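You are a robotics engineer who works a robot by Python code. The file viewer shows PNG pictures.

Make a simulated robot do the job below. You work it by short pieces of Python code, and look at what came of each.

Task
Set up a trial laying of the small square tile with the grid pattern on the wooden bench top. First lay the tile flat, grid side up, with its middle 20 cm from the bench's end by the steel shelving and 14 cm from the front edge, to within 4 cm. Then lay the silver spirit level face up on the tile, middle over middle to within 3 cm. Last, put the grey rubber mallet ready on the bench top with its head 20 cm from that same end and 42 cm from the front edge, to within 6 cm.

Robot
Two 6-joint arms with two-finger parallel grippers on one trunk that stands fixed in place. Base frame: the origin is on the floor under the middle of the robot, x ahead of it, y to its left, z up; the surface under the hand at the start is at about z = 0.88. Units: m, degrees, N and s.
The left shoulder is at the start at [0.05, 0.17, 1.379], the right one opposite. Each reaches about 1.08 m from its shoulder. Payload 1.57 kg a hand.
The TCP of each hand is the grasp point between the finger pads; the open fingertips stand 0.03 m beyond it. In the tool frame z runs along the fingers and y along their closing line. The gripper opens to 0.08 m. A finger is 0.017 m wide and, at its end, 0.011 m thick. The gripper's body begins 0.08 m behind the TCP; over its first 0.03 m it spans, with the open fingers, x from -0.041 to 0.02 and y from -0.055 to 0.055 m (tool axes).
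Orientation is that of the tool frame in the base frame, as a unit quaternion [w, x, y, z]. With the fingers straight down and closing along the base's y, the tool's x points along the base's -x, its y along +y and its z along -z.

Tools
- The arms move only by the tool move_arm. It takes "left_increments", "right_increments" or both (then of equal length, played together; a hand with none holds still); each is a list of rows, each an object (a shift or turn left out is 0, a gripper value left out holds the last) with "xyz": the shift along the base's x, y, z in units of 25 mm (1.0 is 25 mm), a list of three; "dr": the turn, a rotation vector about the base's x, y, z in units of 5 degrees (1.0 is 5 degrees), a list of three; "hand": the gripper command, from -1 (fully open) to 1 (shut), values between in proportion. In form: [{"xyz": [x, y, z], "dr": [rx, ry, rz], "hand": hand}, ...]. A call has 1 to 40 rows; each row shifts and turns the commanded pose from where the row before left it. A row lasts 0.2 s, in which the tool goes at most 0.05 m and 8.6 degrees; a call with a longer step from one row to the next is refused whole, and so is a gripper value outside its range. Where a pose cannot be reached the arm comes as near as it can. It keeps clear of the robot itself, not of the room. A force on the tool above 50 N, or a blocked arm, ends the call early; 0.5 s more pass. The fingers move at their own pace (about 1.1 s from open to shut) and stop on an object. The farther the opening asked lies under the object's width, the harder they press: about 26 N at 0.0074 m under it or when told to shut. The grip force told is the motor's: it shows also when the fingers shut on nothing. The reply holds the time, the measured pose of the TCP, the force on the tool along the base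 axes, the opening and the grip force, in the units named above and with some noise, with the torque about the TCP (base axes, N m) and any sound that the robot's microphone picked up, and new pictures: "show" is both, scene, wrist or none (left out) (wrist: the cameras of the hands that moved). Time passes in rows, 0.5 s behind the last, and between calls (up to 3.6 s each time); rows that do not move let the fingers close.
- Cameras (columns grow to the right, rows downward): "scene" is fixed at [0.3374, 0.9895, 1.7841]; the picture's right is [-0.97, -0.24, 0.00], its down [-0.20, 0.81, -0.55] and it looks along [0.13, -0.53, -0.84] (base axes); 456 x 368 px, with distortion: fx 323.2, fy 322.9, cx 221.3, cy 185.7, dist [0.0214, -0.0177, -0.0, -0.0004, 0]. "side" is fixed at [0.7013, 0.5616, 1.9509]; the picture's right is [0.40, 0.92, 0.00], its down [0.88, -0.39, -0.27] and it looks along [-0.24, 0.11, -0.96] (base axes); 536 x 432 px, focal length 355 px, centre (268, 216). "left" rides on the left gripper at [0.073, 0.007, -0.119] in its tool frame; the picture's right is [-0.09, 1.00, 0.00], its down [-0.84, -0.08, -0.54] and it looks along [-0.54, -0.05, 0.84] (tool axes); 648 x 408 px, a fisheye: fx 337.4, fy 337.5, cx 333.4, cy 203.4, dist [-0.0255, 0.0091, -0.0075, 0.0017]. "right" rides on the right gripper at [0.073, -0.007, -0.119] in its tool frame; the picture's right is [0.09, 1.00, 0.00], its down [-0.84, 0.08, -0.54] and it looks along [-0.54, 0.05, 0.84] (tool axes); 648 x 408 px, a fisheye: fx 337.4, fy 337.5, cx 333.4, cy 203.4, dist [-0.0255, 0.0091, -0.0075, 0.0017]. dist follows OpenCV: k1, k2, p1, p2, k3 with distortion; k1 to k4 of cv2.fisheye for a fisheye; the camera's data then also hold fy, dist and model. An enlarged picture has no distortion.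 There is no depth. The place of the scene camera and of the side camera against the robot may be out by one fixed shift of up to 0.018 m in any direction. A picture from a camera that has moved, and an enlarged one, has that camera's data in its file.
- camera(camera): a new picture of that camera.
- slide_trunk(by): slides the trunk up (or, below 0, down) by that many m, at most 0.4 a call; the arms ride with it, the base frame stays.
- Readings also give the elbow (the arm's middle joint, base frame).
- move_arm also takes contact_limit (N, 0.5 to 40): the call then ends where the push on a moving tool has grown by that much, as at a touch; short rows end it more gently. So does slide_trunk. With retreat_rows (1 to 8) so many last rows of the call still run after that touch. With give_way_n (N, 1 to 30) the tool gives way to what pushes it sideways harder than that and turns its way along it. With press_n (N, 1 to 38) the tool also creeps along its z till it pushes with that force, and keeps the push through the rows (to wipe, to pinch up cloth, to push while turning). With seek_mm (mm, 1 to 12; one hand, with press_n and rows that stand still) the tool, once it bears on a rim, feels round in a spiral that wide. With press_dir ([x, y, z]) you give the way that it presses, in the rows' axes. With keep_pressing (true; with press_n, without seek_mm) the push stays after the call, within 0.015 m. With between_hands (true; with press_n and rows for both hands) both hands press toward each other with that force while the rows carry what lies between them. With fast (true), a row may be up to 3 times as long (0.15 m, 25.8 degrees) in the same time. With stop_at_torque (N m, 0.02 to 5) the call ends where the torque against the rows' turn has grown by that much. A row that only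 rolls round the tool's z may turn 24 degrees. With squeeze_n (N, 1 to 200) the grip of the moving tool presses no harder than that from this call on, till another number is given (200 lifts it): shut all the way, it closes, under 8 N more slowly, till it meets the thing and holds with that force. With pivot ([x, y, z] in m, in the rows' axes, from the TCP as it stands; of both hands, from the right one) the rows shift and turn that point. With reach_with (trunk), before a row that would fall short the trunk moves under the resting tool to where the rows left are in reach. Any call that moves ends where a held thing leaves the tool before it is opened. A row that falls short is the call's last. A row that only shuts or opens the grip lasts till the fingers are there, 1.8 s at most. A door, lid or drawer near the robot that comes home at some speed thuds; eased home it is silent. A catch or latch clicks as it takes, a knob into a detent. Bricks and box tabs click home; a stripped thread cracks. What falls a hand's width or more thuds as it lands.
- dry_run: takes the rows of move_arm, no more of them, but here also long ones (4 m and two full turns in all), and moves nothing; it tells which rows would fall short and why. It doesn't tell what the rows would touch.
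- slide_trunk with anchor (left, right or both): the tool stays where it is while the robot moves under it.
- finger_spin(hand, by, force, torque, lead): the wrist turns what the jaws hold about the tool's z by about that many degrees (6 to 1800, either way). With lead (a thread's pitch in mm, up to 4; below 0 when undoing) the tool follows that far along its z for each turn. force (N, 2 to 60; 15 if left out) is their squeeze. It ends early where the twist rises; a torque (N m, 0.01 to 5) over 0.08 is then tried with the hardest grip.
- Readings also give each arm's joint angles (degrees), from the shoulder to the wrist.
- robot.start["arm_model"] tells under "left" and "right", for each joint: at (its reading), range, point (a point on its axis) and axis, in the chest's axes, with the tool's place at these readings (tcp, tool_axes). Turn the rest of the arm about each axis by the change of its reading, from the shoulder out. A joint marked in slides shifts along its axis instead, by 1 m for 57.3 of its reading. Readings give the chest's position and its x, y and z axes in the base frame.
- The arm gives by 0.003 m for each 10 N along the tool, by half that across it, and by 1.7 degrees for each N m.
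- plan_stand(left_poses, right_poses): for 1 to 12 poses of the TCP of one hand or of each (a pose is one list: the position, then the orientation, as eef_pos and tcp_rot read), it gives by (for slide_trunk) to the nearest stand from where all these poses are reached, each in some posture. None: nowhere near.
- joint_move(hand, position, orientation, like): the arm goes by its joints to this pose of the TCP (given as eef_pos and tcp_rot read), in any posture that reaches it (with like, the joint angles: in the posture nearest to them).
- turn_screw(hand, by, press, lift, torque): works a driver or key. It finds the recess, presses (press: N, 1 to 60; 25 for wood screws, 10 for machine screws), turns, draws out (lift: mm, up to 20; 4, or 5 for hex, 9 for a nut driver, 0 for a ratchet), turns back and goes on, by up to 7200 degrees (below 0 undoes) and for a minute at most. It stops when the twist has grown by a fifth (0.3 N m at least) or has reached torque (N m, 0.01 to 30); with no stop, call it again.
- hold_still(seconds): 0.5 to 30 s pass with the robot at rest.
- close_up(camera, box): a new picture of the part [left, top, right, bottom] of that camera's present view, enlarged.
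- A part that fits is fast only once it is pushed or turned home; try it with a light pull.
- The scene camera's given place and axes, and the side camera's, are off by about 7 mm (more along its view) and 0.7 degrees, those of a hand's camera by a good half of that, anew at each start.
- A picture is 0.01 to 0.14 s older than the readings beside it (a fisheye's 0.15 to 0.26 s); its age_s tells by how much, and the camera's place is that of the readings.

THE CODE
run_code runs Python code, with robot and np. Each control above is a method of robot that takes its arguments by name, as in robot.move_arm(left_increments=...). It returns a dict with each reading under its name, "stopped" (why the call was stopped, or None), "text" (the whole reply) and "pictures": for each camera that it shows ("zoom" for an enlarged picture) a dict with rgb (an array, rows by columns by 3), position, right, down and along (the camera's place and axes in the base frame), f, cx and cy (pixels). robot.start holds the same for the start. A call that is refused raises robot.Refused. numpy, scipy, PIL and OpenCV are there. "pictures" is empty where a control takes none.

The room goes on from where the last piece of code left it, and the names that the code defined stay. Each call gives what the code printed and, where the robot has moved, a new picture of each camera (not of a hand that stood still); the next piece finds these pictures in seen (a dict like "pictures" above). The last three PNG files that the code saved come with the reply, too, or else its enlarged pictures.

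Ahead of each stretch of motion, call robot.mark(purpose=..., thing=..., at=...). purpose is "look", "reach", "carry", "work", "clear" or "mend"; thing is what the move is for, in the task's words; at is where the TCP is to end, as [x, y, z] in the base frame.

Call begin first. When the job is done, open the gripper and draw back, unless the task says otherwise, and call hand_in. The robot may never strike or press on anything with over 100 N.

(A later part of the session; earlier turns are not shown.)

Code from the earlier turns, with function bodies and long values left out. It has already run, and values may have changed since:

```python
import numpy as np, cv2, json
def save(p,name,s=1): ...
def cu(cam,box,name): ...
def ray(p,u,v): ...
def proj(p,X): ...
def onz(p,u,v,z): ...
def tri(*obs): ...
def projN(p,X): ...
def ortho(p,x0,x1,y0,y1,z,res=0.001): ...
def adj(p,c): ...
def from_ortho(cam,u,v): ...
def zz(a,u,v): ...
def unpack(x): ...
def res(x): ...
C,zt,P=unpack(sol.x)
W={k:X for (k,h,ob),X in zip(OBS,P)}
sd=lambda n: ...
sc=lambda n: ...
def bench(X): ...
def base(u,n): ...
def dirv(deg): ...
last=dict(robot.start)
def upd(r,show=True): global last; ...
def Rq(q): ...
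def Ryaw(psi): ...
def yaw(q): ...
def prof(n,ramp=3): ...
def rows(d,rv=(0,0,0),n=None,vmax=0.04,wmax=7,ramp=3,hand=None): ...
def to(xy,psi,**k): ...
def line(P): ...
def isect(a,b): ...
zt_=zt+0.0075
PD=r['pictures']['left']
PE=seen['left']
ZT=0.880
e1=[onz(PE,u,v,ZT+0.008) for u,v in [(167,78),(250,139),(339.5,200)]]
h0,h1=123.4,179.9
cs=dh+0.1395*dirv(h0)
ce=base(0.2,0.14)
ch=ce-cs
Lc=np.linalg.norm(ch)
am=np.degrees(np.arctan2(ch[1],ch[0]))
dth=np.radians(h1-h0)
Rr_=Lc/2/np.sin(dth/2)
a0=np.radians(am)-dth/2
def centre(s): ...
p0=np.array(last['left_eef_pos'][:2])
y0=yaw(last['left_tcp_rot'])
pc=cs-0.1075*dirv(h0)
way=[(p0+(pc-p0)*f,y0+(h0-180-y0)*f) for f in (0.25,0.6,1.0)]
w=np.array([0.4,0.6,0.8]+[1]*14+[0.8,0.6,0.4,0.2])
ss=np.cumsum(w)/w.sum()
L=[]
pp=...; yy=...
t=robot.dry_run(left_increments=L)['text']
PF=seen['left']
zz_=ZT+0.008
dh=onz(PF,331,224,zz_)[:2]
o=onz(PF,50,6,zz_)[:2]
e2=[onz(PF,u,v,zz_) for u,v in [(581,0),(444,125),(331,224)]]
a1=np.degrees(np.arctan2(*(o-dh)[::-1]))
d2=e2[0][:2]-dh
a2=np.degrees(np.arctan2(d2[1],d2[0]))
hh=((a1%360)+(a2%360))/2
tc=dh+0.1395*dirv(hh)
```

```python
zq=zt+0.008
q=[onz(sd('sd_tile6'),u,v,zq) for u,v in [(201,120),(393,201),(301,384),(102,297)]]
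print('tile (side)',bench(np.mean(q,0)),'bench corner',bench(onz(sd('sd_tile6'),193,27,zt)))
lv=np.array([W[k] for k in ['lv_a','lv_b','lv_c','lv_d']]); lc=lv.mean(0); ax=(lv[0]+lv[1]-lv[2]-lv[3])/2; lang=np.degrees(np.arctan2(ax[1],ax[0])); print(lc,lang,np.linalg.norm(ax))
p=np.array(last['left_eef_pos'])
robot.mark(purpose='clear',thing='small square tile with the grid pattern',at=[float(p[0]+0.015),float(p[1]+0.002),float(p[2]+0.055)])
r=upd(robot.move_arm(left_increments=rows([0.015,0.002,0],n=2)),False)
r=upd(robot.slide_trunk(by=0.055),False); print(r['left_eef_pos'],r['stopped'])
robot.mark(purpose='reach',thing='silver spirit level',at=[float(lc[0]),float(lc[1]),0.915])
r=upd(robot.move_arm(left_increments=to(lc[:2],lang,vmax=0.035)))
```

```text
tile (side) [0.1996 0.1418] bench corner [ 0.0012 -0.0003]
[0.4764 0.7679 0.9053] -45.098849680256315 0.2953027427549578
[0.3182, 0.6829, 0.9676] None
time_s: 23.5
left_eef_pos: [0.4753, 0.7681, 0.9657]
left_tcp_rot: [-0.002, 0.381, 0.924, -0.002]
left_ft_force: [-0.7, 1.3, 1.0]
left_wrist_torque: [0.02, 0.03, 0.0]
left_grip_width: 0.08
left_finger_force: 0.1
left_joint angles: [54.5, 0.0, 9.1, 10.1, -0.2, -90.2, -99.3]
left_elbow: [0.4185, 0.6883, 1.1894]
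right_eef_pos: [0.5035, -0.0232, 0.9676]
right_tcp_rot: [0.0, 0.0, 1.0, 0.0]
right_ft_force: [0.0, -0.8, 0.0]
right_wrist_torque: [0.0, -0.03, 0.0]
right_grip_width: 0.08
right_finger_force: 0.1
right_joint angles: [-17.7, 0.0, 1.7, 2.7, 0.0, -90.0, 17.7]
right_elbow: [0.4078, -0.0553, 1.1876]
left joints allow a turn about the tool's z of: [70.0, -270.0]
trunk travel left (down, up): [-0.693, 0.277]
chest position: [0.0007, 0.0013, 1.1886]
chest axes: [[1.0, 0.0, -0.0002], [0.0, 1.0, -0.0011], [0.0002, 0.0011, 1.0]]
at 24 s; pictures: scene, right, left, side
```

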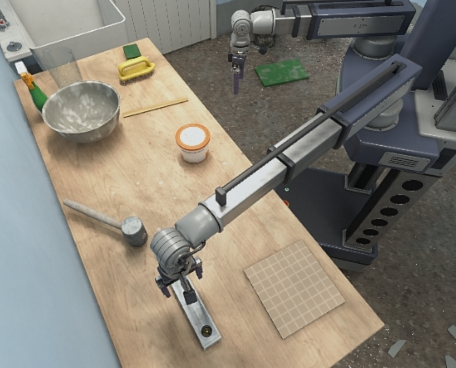

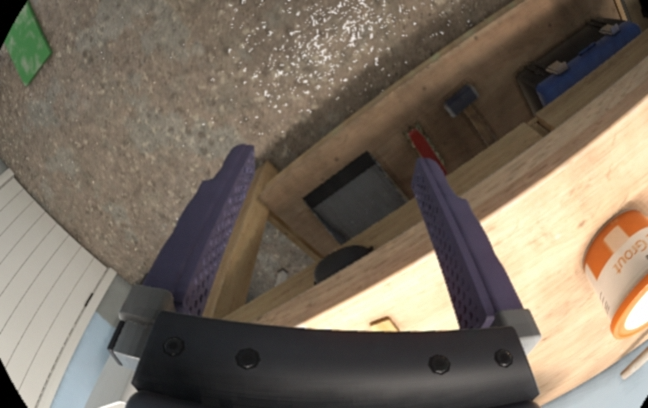

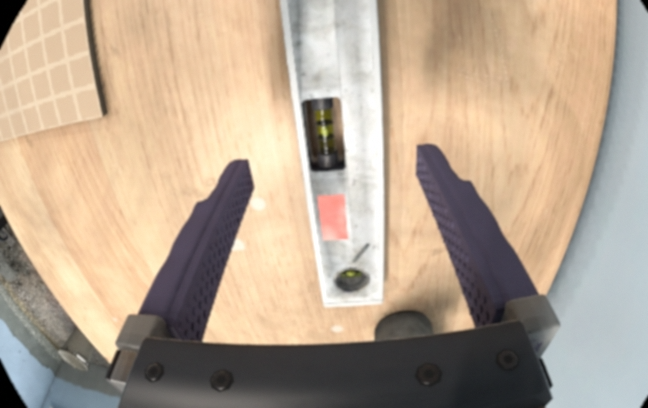

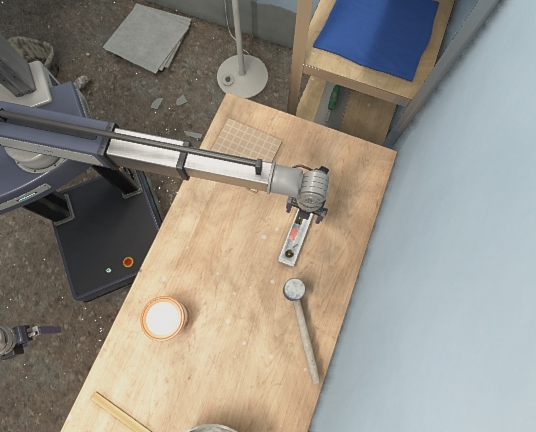

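```python
PG=robot.camera(camera='left')['pictures']['left']; save(PG,'c.png',2)
p=np.array(last['left_eef_pos']);M=Rq(last['left_tcp_rot']).as_matrix()
for nm,u,v in [('L top',281,2),('R top',378,2),('L mid',300,135),('R mid',384,130),('L end',324,306),('R end',382,303),('win a',322,98),('win b',327,170)]:
    X=onz(PG,u,v,0.903); print(nm,X,M.T@(X-p))
cu('scene',[225,225,365,350],'sc_tile7')
```

```text
L top [0.404 0.813 0.903] [ 0.0821 -0.018   0.063 ]
R top [0.4429 0.8452 0.903 ] [0.0772 0.0322 0.0627]
L mid [0.4596 0.7588 0.903 ] [ 0.0044 -0.0173  0.0628]
R mid [0.4949 0.7928 0.903 ] [0.0034 0.0316 0.0625]
L end [0.5645 0.6516 0.903 ] [-0.1456 -0.0194  0.0625]
R end [0.5997 0.6853 0.903 ] [-0.1467  0.0293  0.0622]
win a [0.4554 0.7843 0.903 ] [ 0.0254 -0.0022  0.0628]
win b [0.4863 0.7511 0.903 ] [-0.0199 -0.0039  0.0627]
sc_tile7 {'position': array([0.3374, 0.9895, 1.7841]), 'right': array([-0.9716, -0.2368,  0.    ]), 'down': array([-0.1981,  0.8129, -0.5476]), 'along': array([ 0.1297, -0.5321, -0.8367]), 'f': 966.5, 'cx': 8.3, 'cy': -117.2, 'age_s': 0.09, 'rgb': (373, 456, 3)}
at 24 s; pictures: c.png, sc_tile7.png
```

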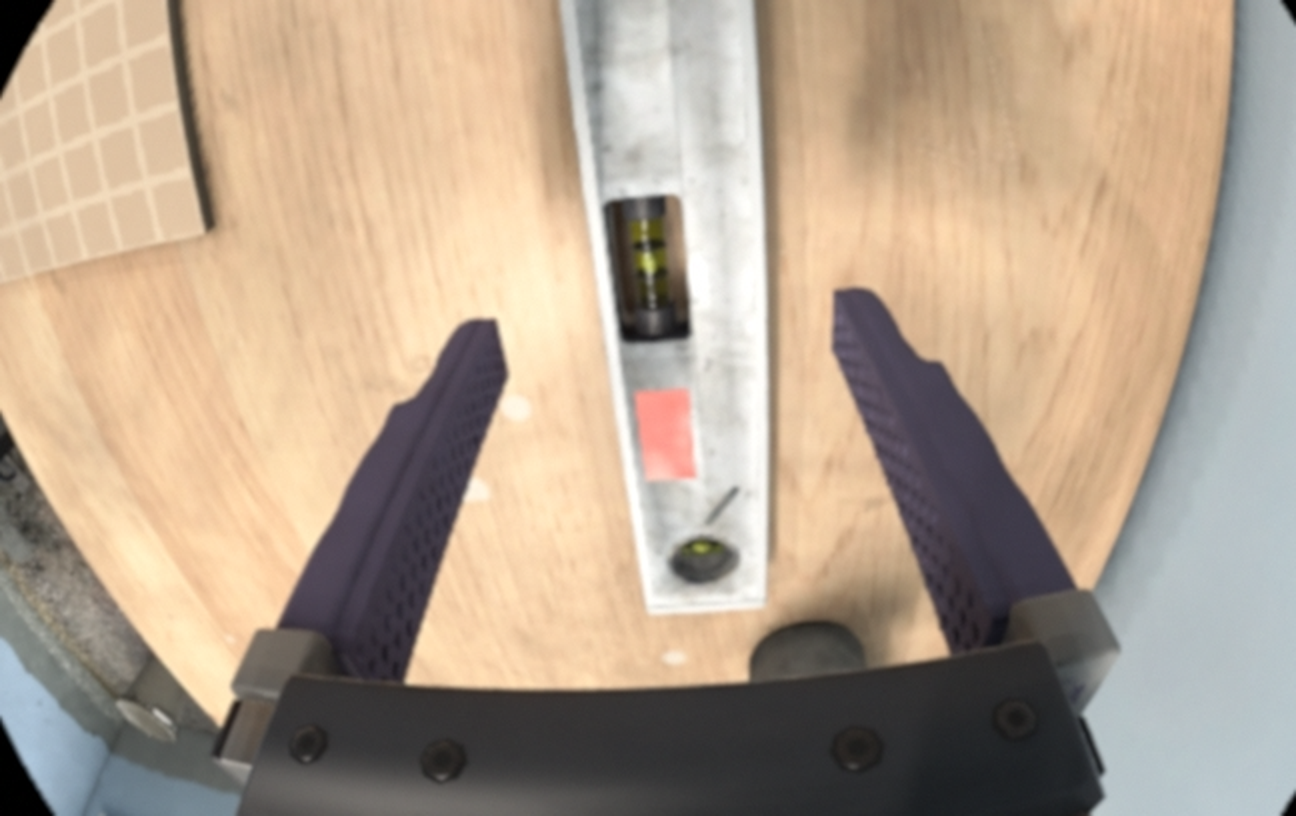

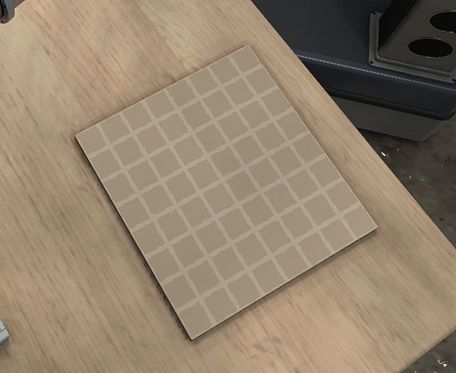

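```python
g=p+M@[0.002,0.0075,0]
robot.mark(purpose='reach',thing='silver spirit level',at=[float(g[0]),float(g[1]),0.9135])
r=upd(robot.slide_trunk(by=-0.052),False); print(r['left_eef_pos'],r['left_ft_force'],r['stopped'])
if r['stopped'] is None and abs(r['left_ft_force'][2])<4:
    L=to(g[:2],-45.3,n=2,hand=-0.7)+[{'hand':1.0}]
    r=upd(robot.move_arm(left_increments=L,show='wrist'))
```

```text
[0.4755, 0.7683, 0.9145] [0.2, 0.9, 0.3] None
time_s: 26.2
left_eef_pos: [0.4791, 0.7763, 0.9153]
left_tcp_rot: [0.003, 0.384, 0.923, -0.001]
left_ft_force: [-1.0, -0.4, 0.8]
left_wrist_torque: [0.06, 0.0, -0.04]
left_grip_width: 0.0495
left_finger_force: 25.9
left_joint angles: [54.8, 0.0, 9.2, 10.3, 0.3, -89.9, -99.9]
left_elbow: [0.4178, 0.6948, 1.1353]
right_eef_pos: [0.503, -0.0236, 0.9158]
right_tcp_rot: [0.001, 0.0, 1.0, 0.0]
right_ft_force: [0.2, -0.3, 0.2]
right_wrist_torque: [-0.01, 0.05, -0.02]
right_grip_width: 0.08
right_finger_force: 0.0
right_joint angles: [-17.8, 0.0, 1.7, 2.7, 0.0, -90.1, 17.8]
right_elbow: [0.4081, -0.0547, 1.139]
left joints allow a turn about the tool's z of: [70.0, -270.0]
trunk travel left (down, up): [-0.641, 0.329]
chest position: [-0.0005, -0.0003, 1.1356]
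chest axes: [[1.0, 0.0, 0.0], [0.0, 1.0, -0.001], [0.0, 0.001, 1.0]]
at 26 s; pictures: scene, right, left, side
```

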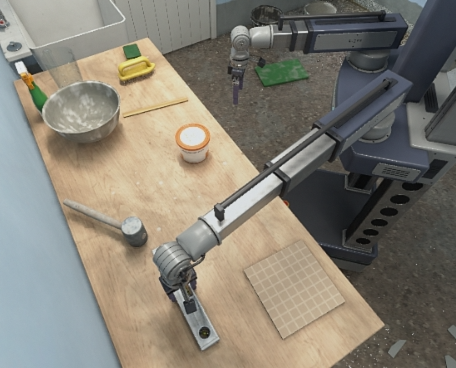

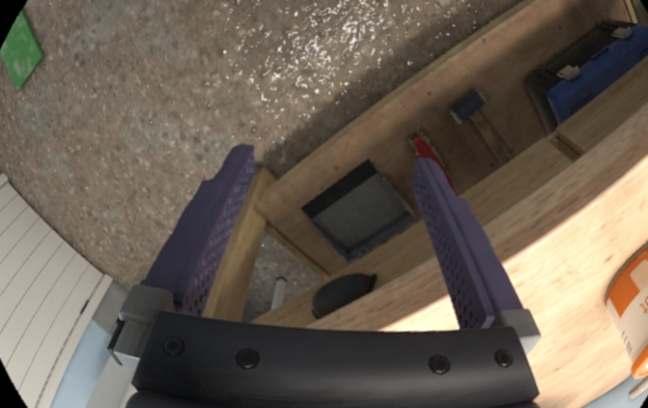

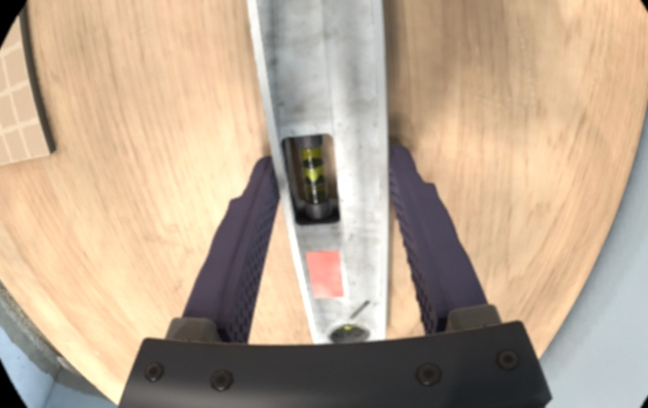

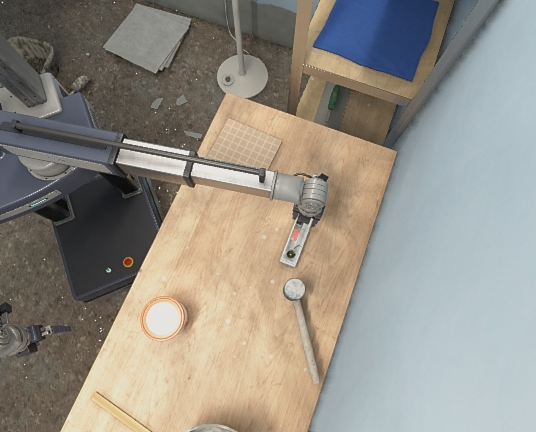

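```python
PH=seen['left']; p=np.array(last['left_eef_pos']);M=Rq(last['left_tcp_rot']).as_matrix()
print([M.T@(onz(PH,u,v,0.903)-p) for u,v in [(308,134),(317,223)]])
tgt=np.array([0.196,0.6855])
robot.mark(purpose='carry',thing='silver spirit level',at=[0.196,0.6855,0.9235])
r=upd(robot.slide_trunk(by=0.04),False); print(r['left_eef_pos'],r['left_ft_force'],r['left_wrist_torque'],r['left_grip_width'],r['stopped'])
if r['stopped'] is None and r['left_grip_width']>0.04:
    r=upd(robot.move_arm(left_increments=to(tgt,-48.0,vmax=0.03),show='wrist'))
```

```text
[array([ 0.0231, -0.0081,  0.0122]), array([-0.0226, -0.0096,  0.0124])]
[0.479, 0.775, 0.9552] [0.3, 0.1, -1.7] [0.03, 0.0, 0.0] 0.0495 None
time_s: 30.4
left_eef_pos: [0.1954, 0.6871, 0.9555]
left_tcp_rot: [0.0, 0.408, 0.913, 0.0]
left_ft_force: [-0.5, 0.3, -2.3]
left_wrist_torque: [0.01, 0.04, 0.02]
left_grip_width: 0.0495
left_finger_force: 26.4
left_joint angles: [74.2, 0.0, 3.4, 4.4, 0.0, -89.9, -122.3]
left_elbow: [0.172, 0.5889, 1.1781]
right_eef_pos: [0.503, -0.0237, 0.9555]
right_tcp_rot: [0.001, 0.0, 1.0, 0.0]
right_ft_force: [-0.5, 0.0, 0.9]
right_wrist_torque: [0.0, 0.03, 0.0]
right_grip_width: 0.08
right_finger_force: 0.0
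right_joint angles: [-17.8, 0.0, 1.7, 2.7, 0.0, -90.1, 17.8]
right_elbow: [0.4081, -0.0549, 1.176]
left joints allow a turn about the tool's z of: [50.0, -290.0]
trunk travel left (down, up): [-0.681, 0.289]
chest position: [-0.0013, 0.0014, 1.1762]
chest axes: [[1.0, 0.0, 0.0002], [0.0, 1.0, -0.001], [-0.0002, 0.001, 1.0]]
at 30 s; pictures: scene, right, left, side
```

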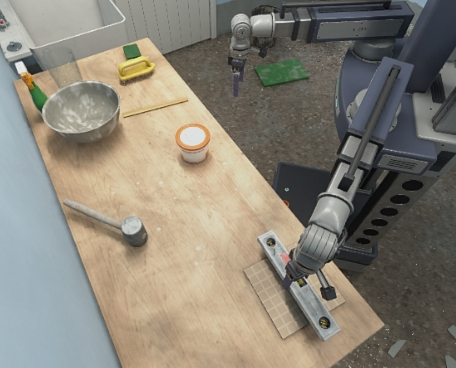

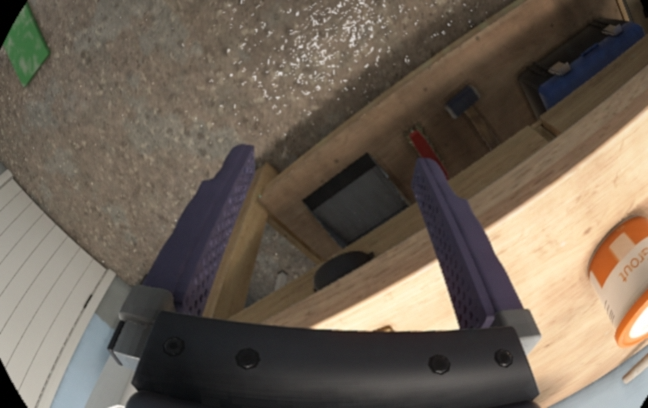

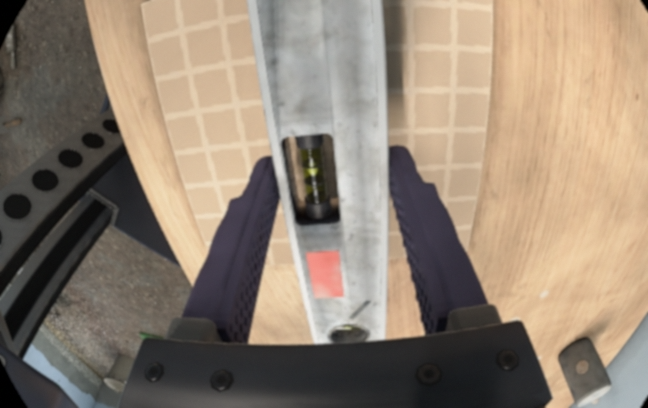

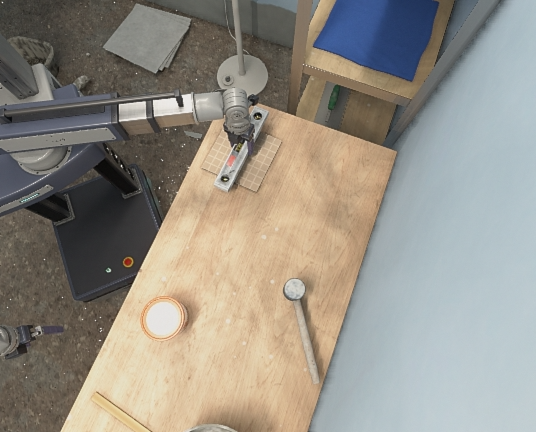

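```python
PI=seen['left']; p=np.array(last['left_eef_pos']);M=Rq(last['left_tcp_rot']).as_matrix()
E=[M.T@(onz(PI,u,v,0.888)-p) for u,v in [(141,3),(175,150),(489,100),(476,220),(260,266),(398,258)]]
print(np.array(E))
if abs(E[1][1]+E[2][1])<0.02 and abs(E[0][0]+E[4][0])<0.02:
    r=upd(robot.slide_trunk(by=-0.037,contact_limit=3))
```

```text
[[ 0.1012 -0.1036  0.0675]
 [ 0.0029 -0.1033  0.0675]
 [ 0.0178  0.0962  0.0675]
 [-0.0718  0.0976  0.0675]
 [-0.0999 -0.0665  0.0675]
 [-0.1012  0.0393  0.0675]]
time_s: 33.2
left_eef_pos: [0.1961, 0.687, 0.9222]
left_tcp_rot: [0.001, 0.407, 0.914, 0.0]
left_ft_force: [-0.1, 0.6, -2.3]
left_wrist_torque: [-0.01, 0.0, -0.02]
left_grip_width: 0.0495
left_finger_force: 25.8
left_joint angles: [74.1, 0.0, 3.4, 4.4, 0.0, -90.0, -122.1]
left_elbow: [0.1706, 0.5887, 1.1455]
right_eef_pos: [0.5039, -0.0249, 0.9238]
right_tcp_rot: [0.001, 0.0, 1.0, 0.0]
right_ft_force: [-0.6, 0.0, -0.6]
right_wrist_torque: [-0.01, 0.03, 0.02]
right_grip_width: 0.08
right_finger_force: 0.0
right_joint angles: [-17.7, 0.0, 1.7, 2.7, 0.0, -90.0, 17.7]
right_elbow: [0.4072, -0.053, 1.1453]
trunk travel left (down, up): [-0.65, 0.32]
chest position: [-0.0005, 0.0012, 1.1431]
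chest axes: [[1.0, 0.0, 0.0002], [0.0, 1.0, -0.0012], [-0.0002, 0.0012, 1.0]]
stopped: the force on the tool changed by as much as was asked; the commanded pose is now the measured one
at 33 s; pictures: scene, right, left, side
```

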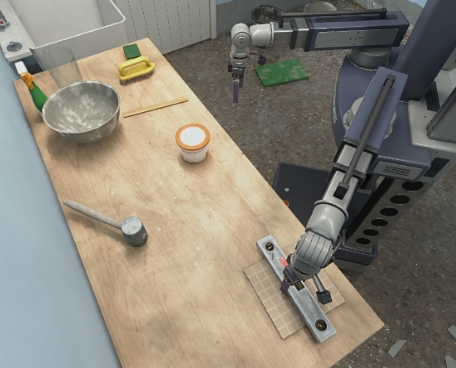

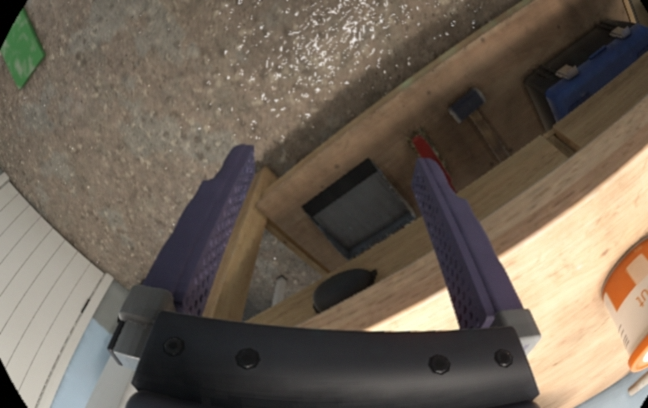

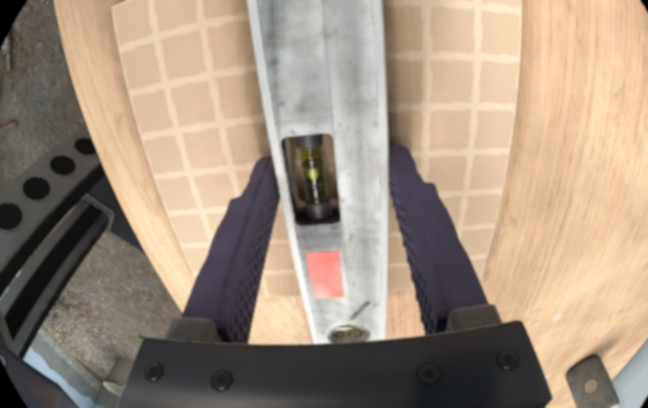

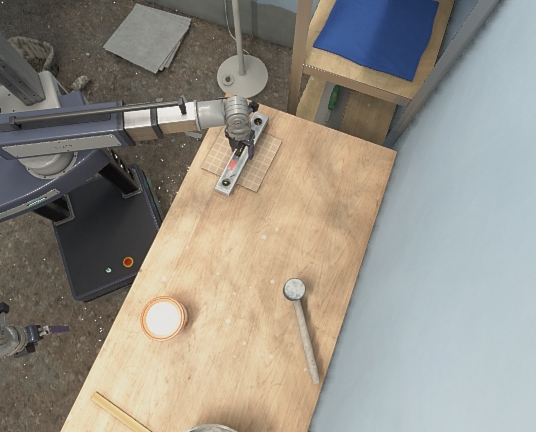

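```python
hz=W['headtop'][2]
print('head dia',np.linalg.norm(onz(sd('sd_mallet'),198,79,hz)-onz(sd('sd_mallet'),270,79,hz)),np.linalg.norm(onz(sd('sd_mallet'),234,43,hz)-onz(sd('sd_mallet'),234,117,hz)))
robot.mark(purpose='clear',thing='silver spirit level',at=[0.196,0.687,1.028])
r=upd(robot.move_arm(left_increments=[{'hand':-1.0}]),False); print(r['left_grip_width'],r['left_ft_force'])
if r['left_grip_width']>0.07:
    r=upd(robot.slide_trunk(by=0.106),False); print(r['left_eef_pos'],r['left_ft_force'],r['stopped'])
    hp=np.array([0.662,0.655])
    robot.mark(purpose='reach',thing='grey rubber mallet',at=[0.662,0.655,0.945])
    r=upd(robot.move_arm(left_increments=to(hp,-10.6,vmax=0.04),show='wrist'))
```

```text
head dia 0.05894533031545295 0.0594922720961959
0.0798 [0.2, 0.3, 0.2]
[0.1967, 0.6862, 1.0298] [-0.6, 0.4, -0.1] None
time_s: 39.3
left_eef_pos: [0.6623, 0.6557, 1.0293]
left_tcp_rot: [-0.001, 0.093, 0.996, 0.0]
left_ft_force: [0.2, -0.1, -0.1]
left_wrist_torque: [0.0, -0.02, 0.0]
left_grip_width: 0.0798
left_finger_force: 0.0
left_joint angles: [38.3, 0.0, 10.5, 11.3, -0.1, -90.0, -48.9]
left_elbow: [0.583, 0.5916, 1.2524]
right_eef_pos: [0.5029, -0.0245, 1.0303]
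right_tcp_rot: [0.0, 0.0, 1.0, 0.0]
right_ft_force: [-0.7, 0.0, -0.3]
right_wrist_torque: [0.0, -0.03, 0.01]
right_grip_width: 0.08
right_finger_force: 0.0
right_joint angles: [-17.7, 0.0, 1.7, 2.7, 0.0, -90.1, 17.7]
right_elbow: [0.4081, -0.0546, 1.249]
left joints allow a turn about the tool's z of: [120.0, -220.0]
trunk travel left (down, up): [-0.756, 0.214]
chest position: [0.0008, 0.0011, 1.2509]
chest axes: [[1.0, 0.0, -0.0004], [0.0, 1.0, -0.0009], [0.0004, 0.0009, 1.0]]
at 39 s; pictures: scene, right, left, side
```

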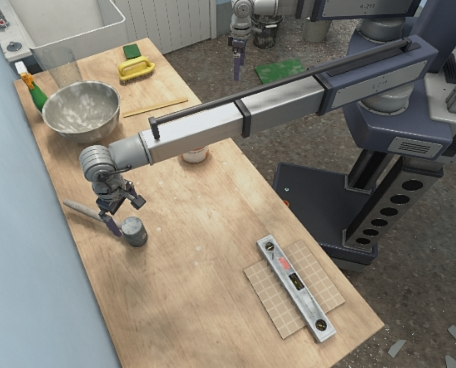

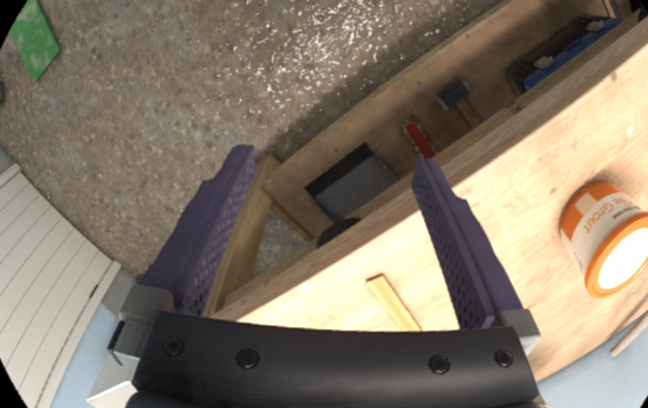

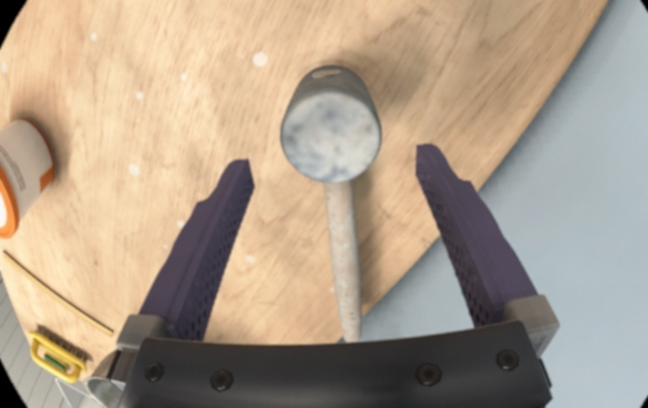

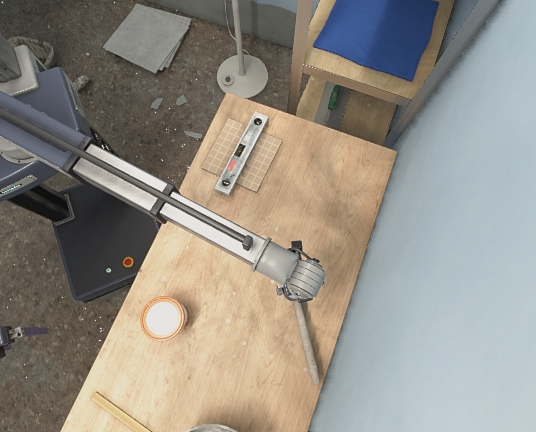

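```python
PJ=robot.camera(camera='left')['pictures']['left']; save(PJ,'c.png',2)
p=np.array(last['left_eef_pos']);M=Rq(last['left_tcp_rot']).as_matrix()
for nm,u,v in [('L',281,137),('R',381,133),('top',330,89),('bot',333,182)]:
    X=onz(PJ,u,v,0.966); print(nm,X,M.T@(X-p))
for nm,u,v in [('h1',339,190),('h2',351,335)]:
    X=onz(PJ,u,v,0.924); print(nm,X,M.T@(X-p))
cu('side',[185,95,305,205],'sd_tile8')
```

```text
L [0.6527 0.6263 0.966 ] [ 0.0038 -0.0307  0.0633]
R [0.6663 0.6826 0.966 ] [0.0009 0.0271 0.0633]
top [0.6335 0.6615 0.966 ] [0.0293 0.0004 0.0634]
bot [0.69  0.647 0.966] [-0.0289 -0.0034  0.0632]
h1 [0.7204 0.643  0.924 ] [-0.0597 -0.0017  0.1052]
h2 [0.9072 0.6057 0.924 ] [-0.2501 -0.0038  0.1048]
sd_tile8 {'position': array([0.7013, 0.5616, 1.9509]), 'right': array([0.4002, 0.9164, 0.    ]), 'down': array([ 0.8835, -0.3859, -0.2657]), 'along': array([-0.2435,  0.1063, -0.9641]), 'f': 1395.6, 'cx': 358.3, 'cy': 475.2, 'age_s': 0.099, 'rgb': (432, 536, 3)}
at 39 s; pictures: c.png, sd_tile8.png
```

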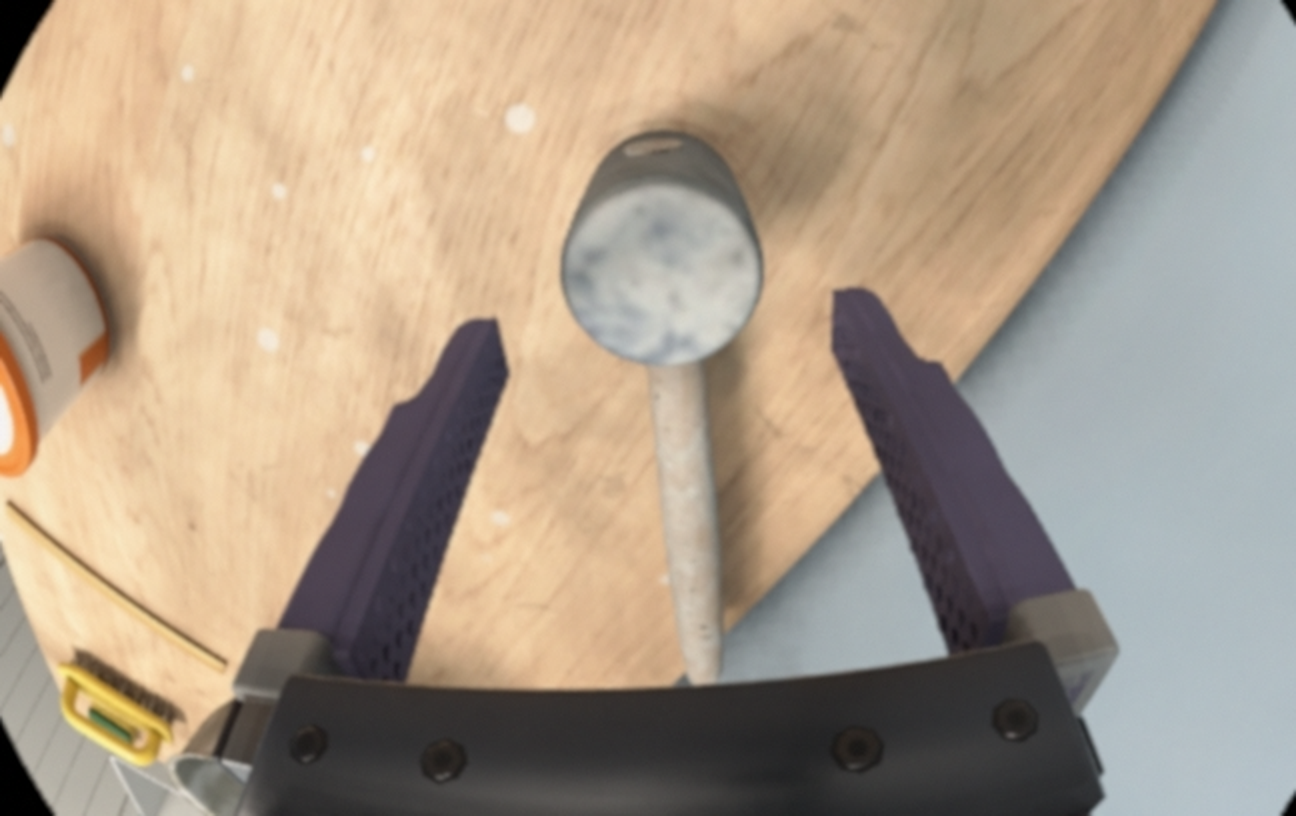

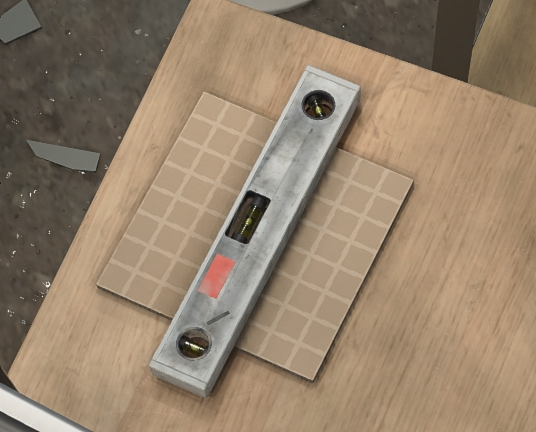

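```python
robot.mark(purpose='reach',thing='grey rubber mallet',at=[0.662,0.655,0.938])
r=upd(robot.slide_trunk(by=-0.091),False); print(r['left_eef_pos'],r['left_ft_force'],r['stopped'])
if r['stopped'] is None and abs(r['left_ft_force'][2])<4:
    r=upd(robot.move_arm(left_increments=[{'hand':1.0}]),False); print(r['left_eef_pos'],r['left_ft_force'],r['left_grip_width'],r['left_finger_force'])
    zg=r['left_eef_pos'][2]
    if 0.05<r['left_grip_width']<0.066:
        mt=base(0.2,0.42)+[0,0.003]
        robot.mark(purpose='carry',thing='grey rubber mallet',at=[float(mt[0]),float(mt[1]),0.938])
        r=upd(robot.slide_trunk(by=0.035))
```

```text
[0.6628, 0.6539, 0.9376] [-0.7, 0.3, 0.3] None
[0.6624, 0.6539, 0.9376] [-2.3, 0.6, 1.2] 0.0577 26.0
time_s: 43.4
left_eef_pos: [0.6618, 0.6557, 0.9741]
left_tcp_rot: [-0.002, 0.093, 0.996, -0.001]
left_ft_force: [-0.3, 0.5, -4.2]
left_wrist_torque: [0.06, 0.07, 0.0]
left_grip_width: 0.0577
left_finger_force: 26.7
left_joint angles: [38.3, 0.0, 10.5, 11.3, -0.1, -90.1, -49.0]
left_elbow: [0.5819, 0.5935, 1.1949]
right_eef_pos: [0.5032, -0.0248, 0.9735]
right_tcp_rot: [0.0, 0.0, 1.0, 0.0]
right_ft_force: [0.5, 0.5, 0.5]
right_wrist_torque: [0.01, 0.02, 0.02]
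right_grip_width: 0.08
right_finger_force: 0.1
right_joint angles: [-17.7, 0.0, 1.7, 2.7, 0.0, -90.1, 17.7]
right_elbow: [0.4097, -0.0554, 1.1936]
trunk travel left (down, up): [-0.7, 0.27]
chest position: [0.0012, 0.0014, 1.1948]
chest axes: [[1.0, 0.0, -0.0007], [0.0, 1.0, -0.0012], [0.0007, 0.0012, 1.0]]
at 43 s; pictures: scene, right, left, side
```

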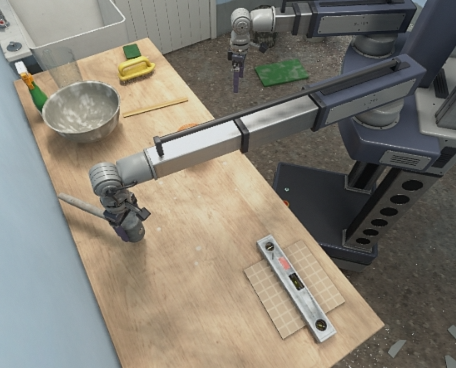

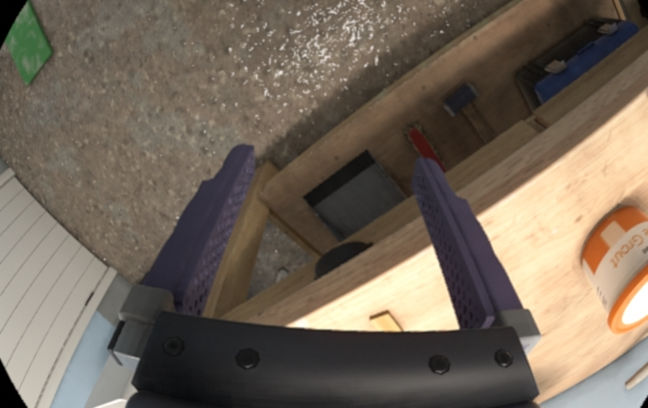

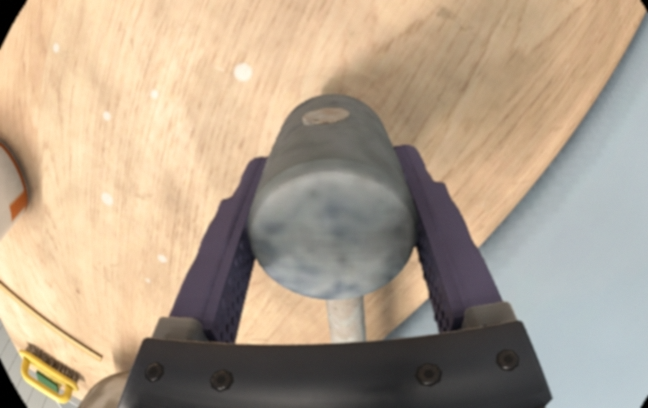

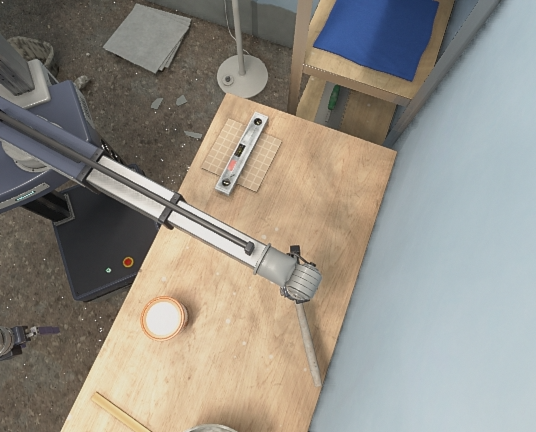

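```python
L=to(mt,-47.0,vmax=0.032)
t=robot.dry_run(left_increments=L)['text']; print(t,len(L))
if 'every row' in t:
    r=upd(robot.move_arm(left_increments=L),False); print(r['left_eef_pos'],r['left_ft_force'],r['left_grip_width'],r['stopped'])
    if r['stopped'] is None:
        r=upd(robot.slide_trunk(by=-0.041,contact_limit=5))
```

```text
every row is in reach 14
[0.3953, 0.8817, 0.9729] [-0.2, 0.2, -4.3] 0.0577 None
time_s: 49.4
left_eef_pos: [0.3943, 0.882, 0.9384]
left_tcp_rot: [0.0, 0.397, 0.918, 0.0]
left_ft_force: [-0.6, -0.1, -2.0]
left_wrist_torque: [0.13, 0.05, 0.02]
left_grip_width: 0.0577
left_finger_force: 25.9
left_joint angles: [64.1, 0.0, 10.8, 11.5, 0.0, -89.9, -110.9]
left_elbow: [0.3519, 0.791, 1.1614]
right_eef_pos: [0.5031, -0.0229, 0.9407]
right_tcp_rot: [0.0, 0.0, 1.0, 0.0]
right_ft_force: [-1.3, 0.1, -0.4]
right_wrist_torque: [-0.02, 0.02, 0.0]
right_grip_width: 0.08
right_finger_force: 0.1
right_joint angles: [-17.7, 0.0, 1.7, 2.7, 0.0, -90.1, 17.7]
right_elbow: [0.4092, -0.0579, 1.1615]
trunk travel left (down, up): [-0.665, 0.305]
chest position: [0.0, 0.0009, 1.16]
chest axes: [[1.0, 0.0, -0.0001], [0.0, 1.0, -0.0015], [0.0001, 0.0015, 1.0]]
stopped: the force on the tool changed by as much as was asked; the commanded pose is now the measured one
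at 49 s; pictures: scene, right, left, side
```

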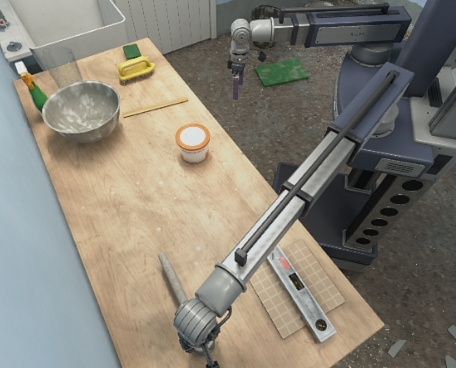

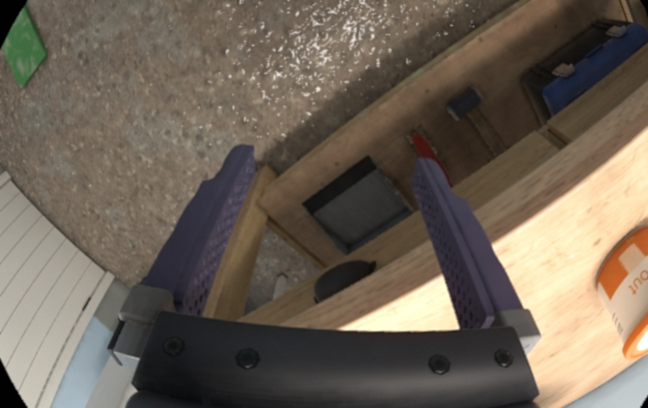

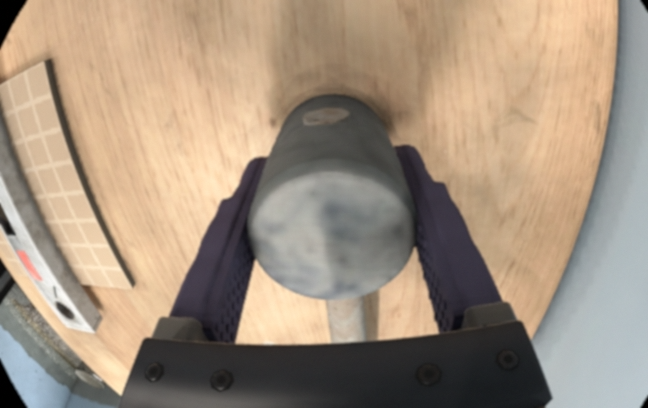

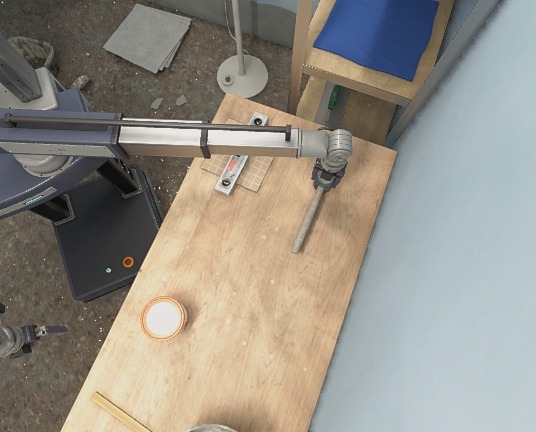

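```python
robot.mark(purpose='clear',thing='grey rubber mallet',at=[0.45,0.45,1.09])
r=upd(robot.move_arm(left_increments=[{'hand':-1.0}]),False); print(r['left_grip_width'],r['left_ft_force'])
if r['left_grip_width']>0.075:
    r=upd(robot.slide_trunk(by=0.15),False); print(r['left_eef_pos'],r['left_ft_force'],r['stopped'])
    if r['stopped'] is None and abs(r['left_ft_force'][2])<2.5:
        r=upd(robot.move_arm(left_increments=to([0.45,0.45],-47.0,vmax=0.042)))
cu('side',[190,85,410,270],'sd_final')
cu('scene',[130,215,400,368],'sc_final')
```

```text
0.0796 [0.0, -0.2, -0.8]
[0.3938, 0.8815, 1.0887] [-0.5, -1.2, 0.0] None
time_s: 56.5
left_eef_pos: [0.451, 0.45, 1.0893]
left_tcp_rot: [0.0, 0.397, 0.918, 0.0]
left_ft_force: [0.2, 0.0, 0.4]
left_wrist_torque: [-0.01, -0.01, 0.0]
left_grip_width: 0.0796
left_finger_force: 0.0
left_joint angles: [34.9, 0.0, 2.2, 2.9, 0.0, -90.0, -81.6]
left_elbow: [0.3707, 0.3891, 1.31]
right_eef_pos: [0.5042, -0.0246, 1.0894]
right_tcp_rot: [0.0, 0.0, 1.0, 0.0]
right_ft_force: [0.3, 0.5, 0.1]
right_wrist_torque: [0.02, -0.02, 0.02]
right_grip_width: 0.08
right_finger_force: 0.1
right_joint angles: [-17.7, 0.0, 1.7, 2.7, 0.0, -90.1, 17.7]
right_elbow: [0.4093, -0.0557, 1.311]
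left joints allow a turn about the tool's z of: [90.0, -250.0]
trunk travel left (down, up): [-0.815, 0.155]
chest position: [0.0004, 0.0005, 1.3093]
chest axes: [[1.0, 0.0, -0.0001], [0.0, 1.0, -0.0006], [0.0001, 0.0006, 1.0]]
sd_final {'position': array([0.7013, 0.5616, 1.9509]), 'right': array([0.4002, 0.9164, 0.    ]), 'down': array([ 0.8835, -0.3859, -0.2657]), 'along': array([-0.2435,  0.1063, -0.9641]), 'f': 829.8, 'cx': 193.3, 'cy': 305.9, 'age_s': 0.068, 'rgb': (432, 536, 3)}
sc_final {'position': array([0.3374, 0.9895, 1.7841]), 'right': array([-0.9716, -0.2368,  0.    ]), 'down': array([-0.1981,  0.8129, -0.5476]), 'along': array([ 0.1297, -0.5321, -0.8367]), 'f': 547.8, 'cx': 154.4, 'cy': 46.7, 'age_s': 0.087, 'rgb': (373, 456, 3)}
at 57 s; pictures: scene, right, left, side, sd_final.png, sc_final.png
```

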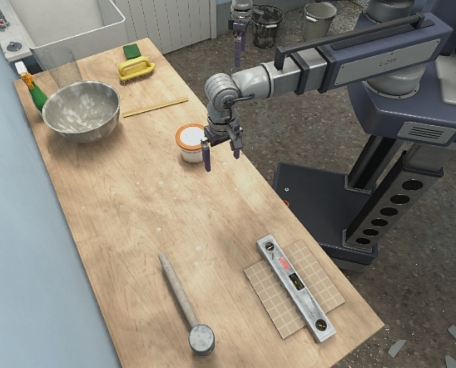

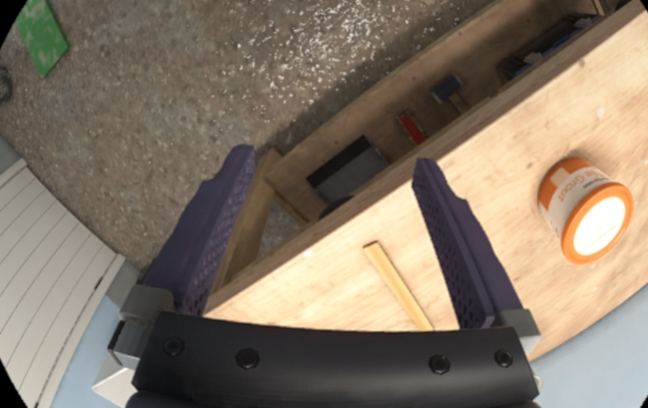

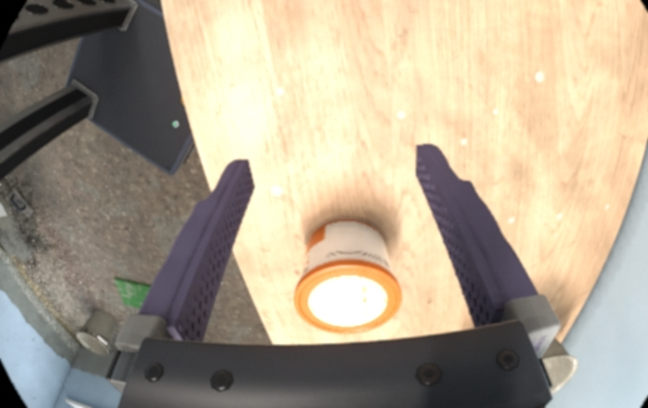

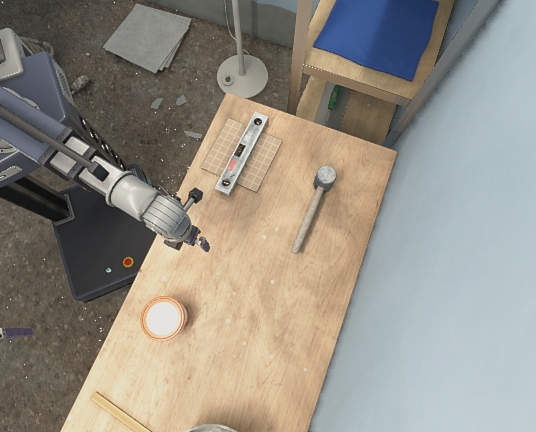

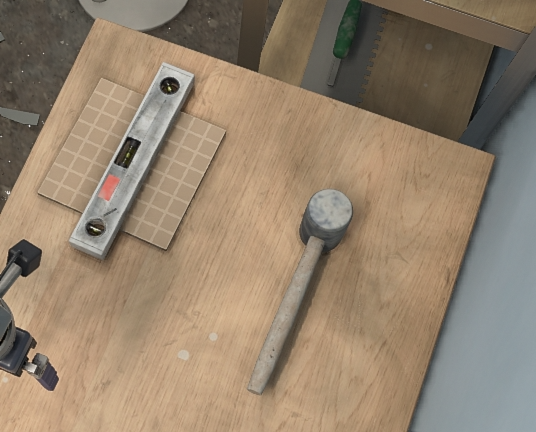

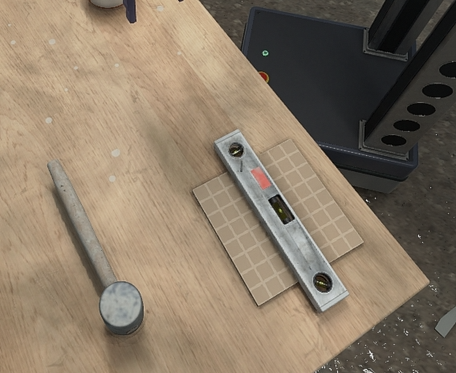

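```python
s=sd('sd_final'); c=sc('sc_final')
print('corner',bench(onz(s,98,18,zt)),bench(onz(c,430,280,zt)),'back corner',bench(onz(s,495,156,zt)))
tile=np.mean([onz(s,u,v,zt+0.007) for u,v in [(103,78),(226,130),(166,249),(38,192)]],0)
tile2=np.mean([onz(c,u,v,zt+0.007) for u,v in [(291,139),(363,243),(258,306),(193,189)]],0)
lev=np.mean([onz(s,u,v,zt+0.030) for u,v in [(165,62),(195,74),(103,253),(69,239)]],0)
lev2=np.mean([onz(c,u,v,zt+0.030) for u,v in [(213,140),(238,129),(348,294),(320,311)]],0)
print('tile',bench(tile),bench(tile2)); print('level',bench(lev),bench(lev2),np.linalg.norm((lev-tile)[:2]),np.linalg.norm((lev2-tile2)[:2]))
h,e=tri((s,330,210),(c,121,303)); print('head',bench(h),h,e)
```

```text
corner [0.0013 0.0017] [ 0.0009 -0.002 ] back corner [0.0014 0.6123]
tile [0.1989 0.1414] [0.1995 0.141 ]
level [0.1987 0.1447] [0.2017 0.1456] 0.0033614054634903538 0.00512130247332574
head [0.2031 0.4205] [0.3962 0.8764 0.9691] [0.0002, 0.0002]
at 57 s; pictures: none, as the robot has not moved
```

Request:
hand_in()

```text
Handed in.
```

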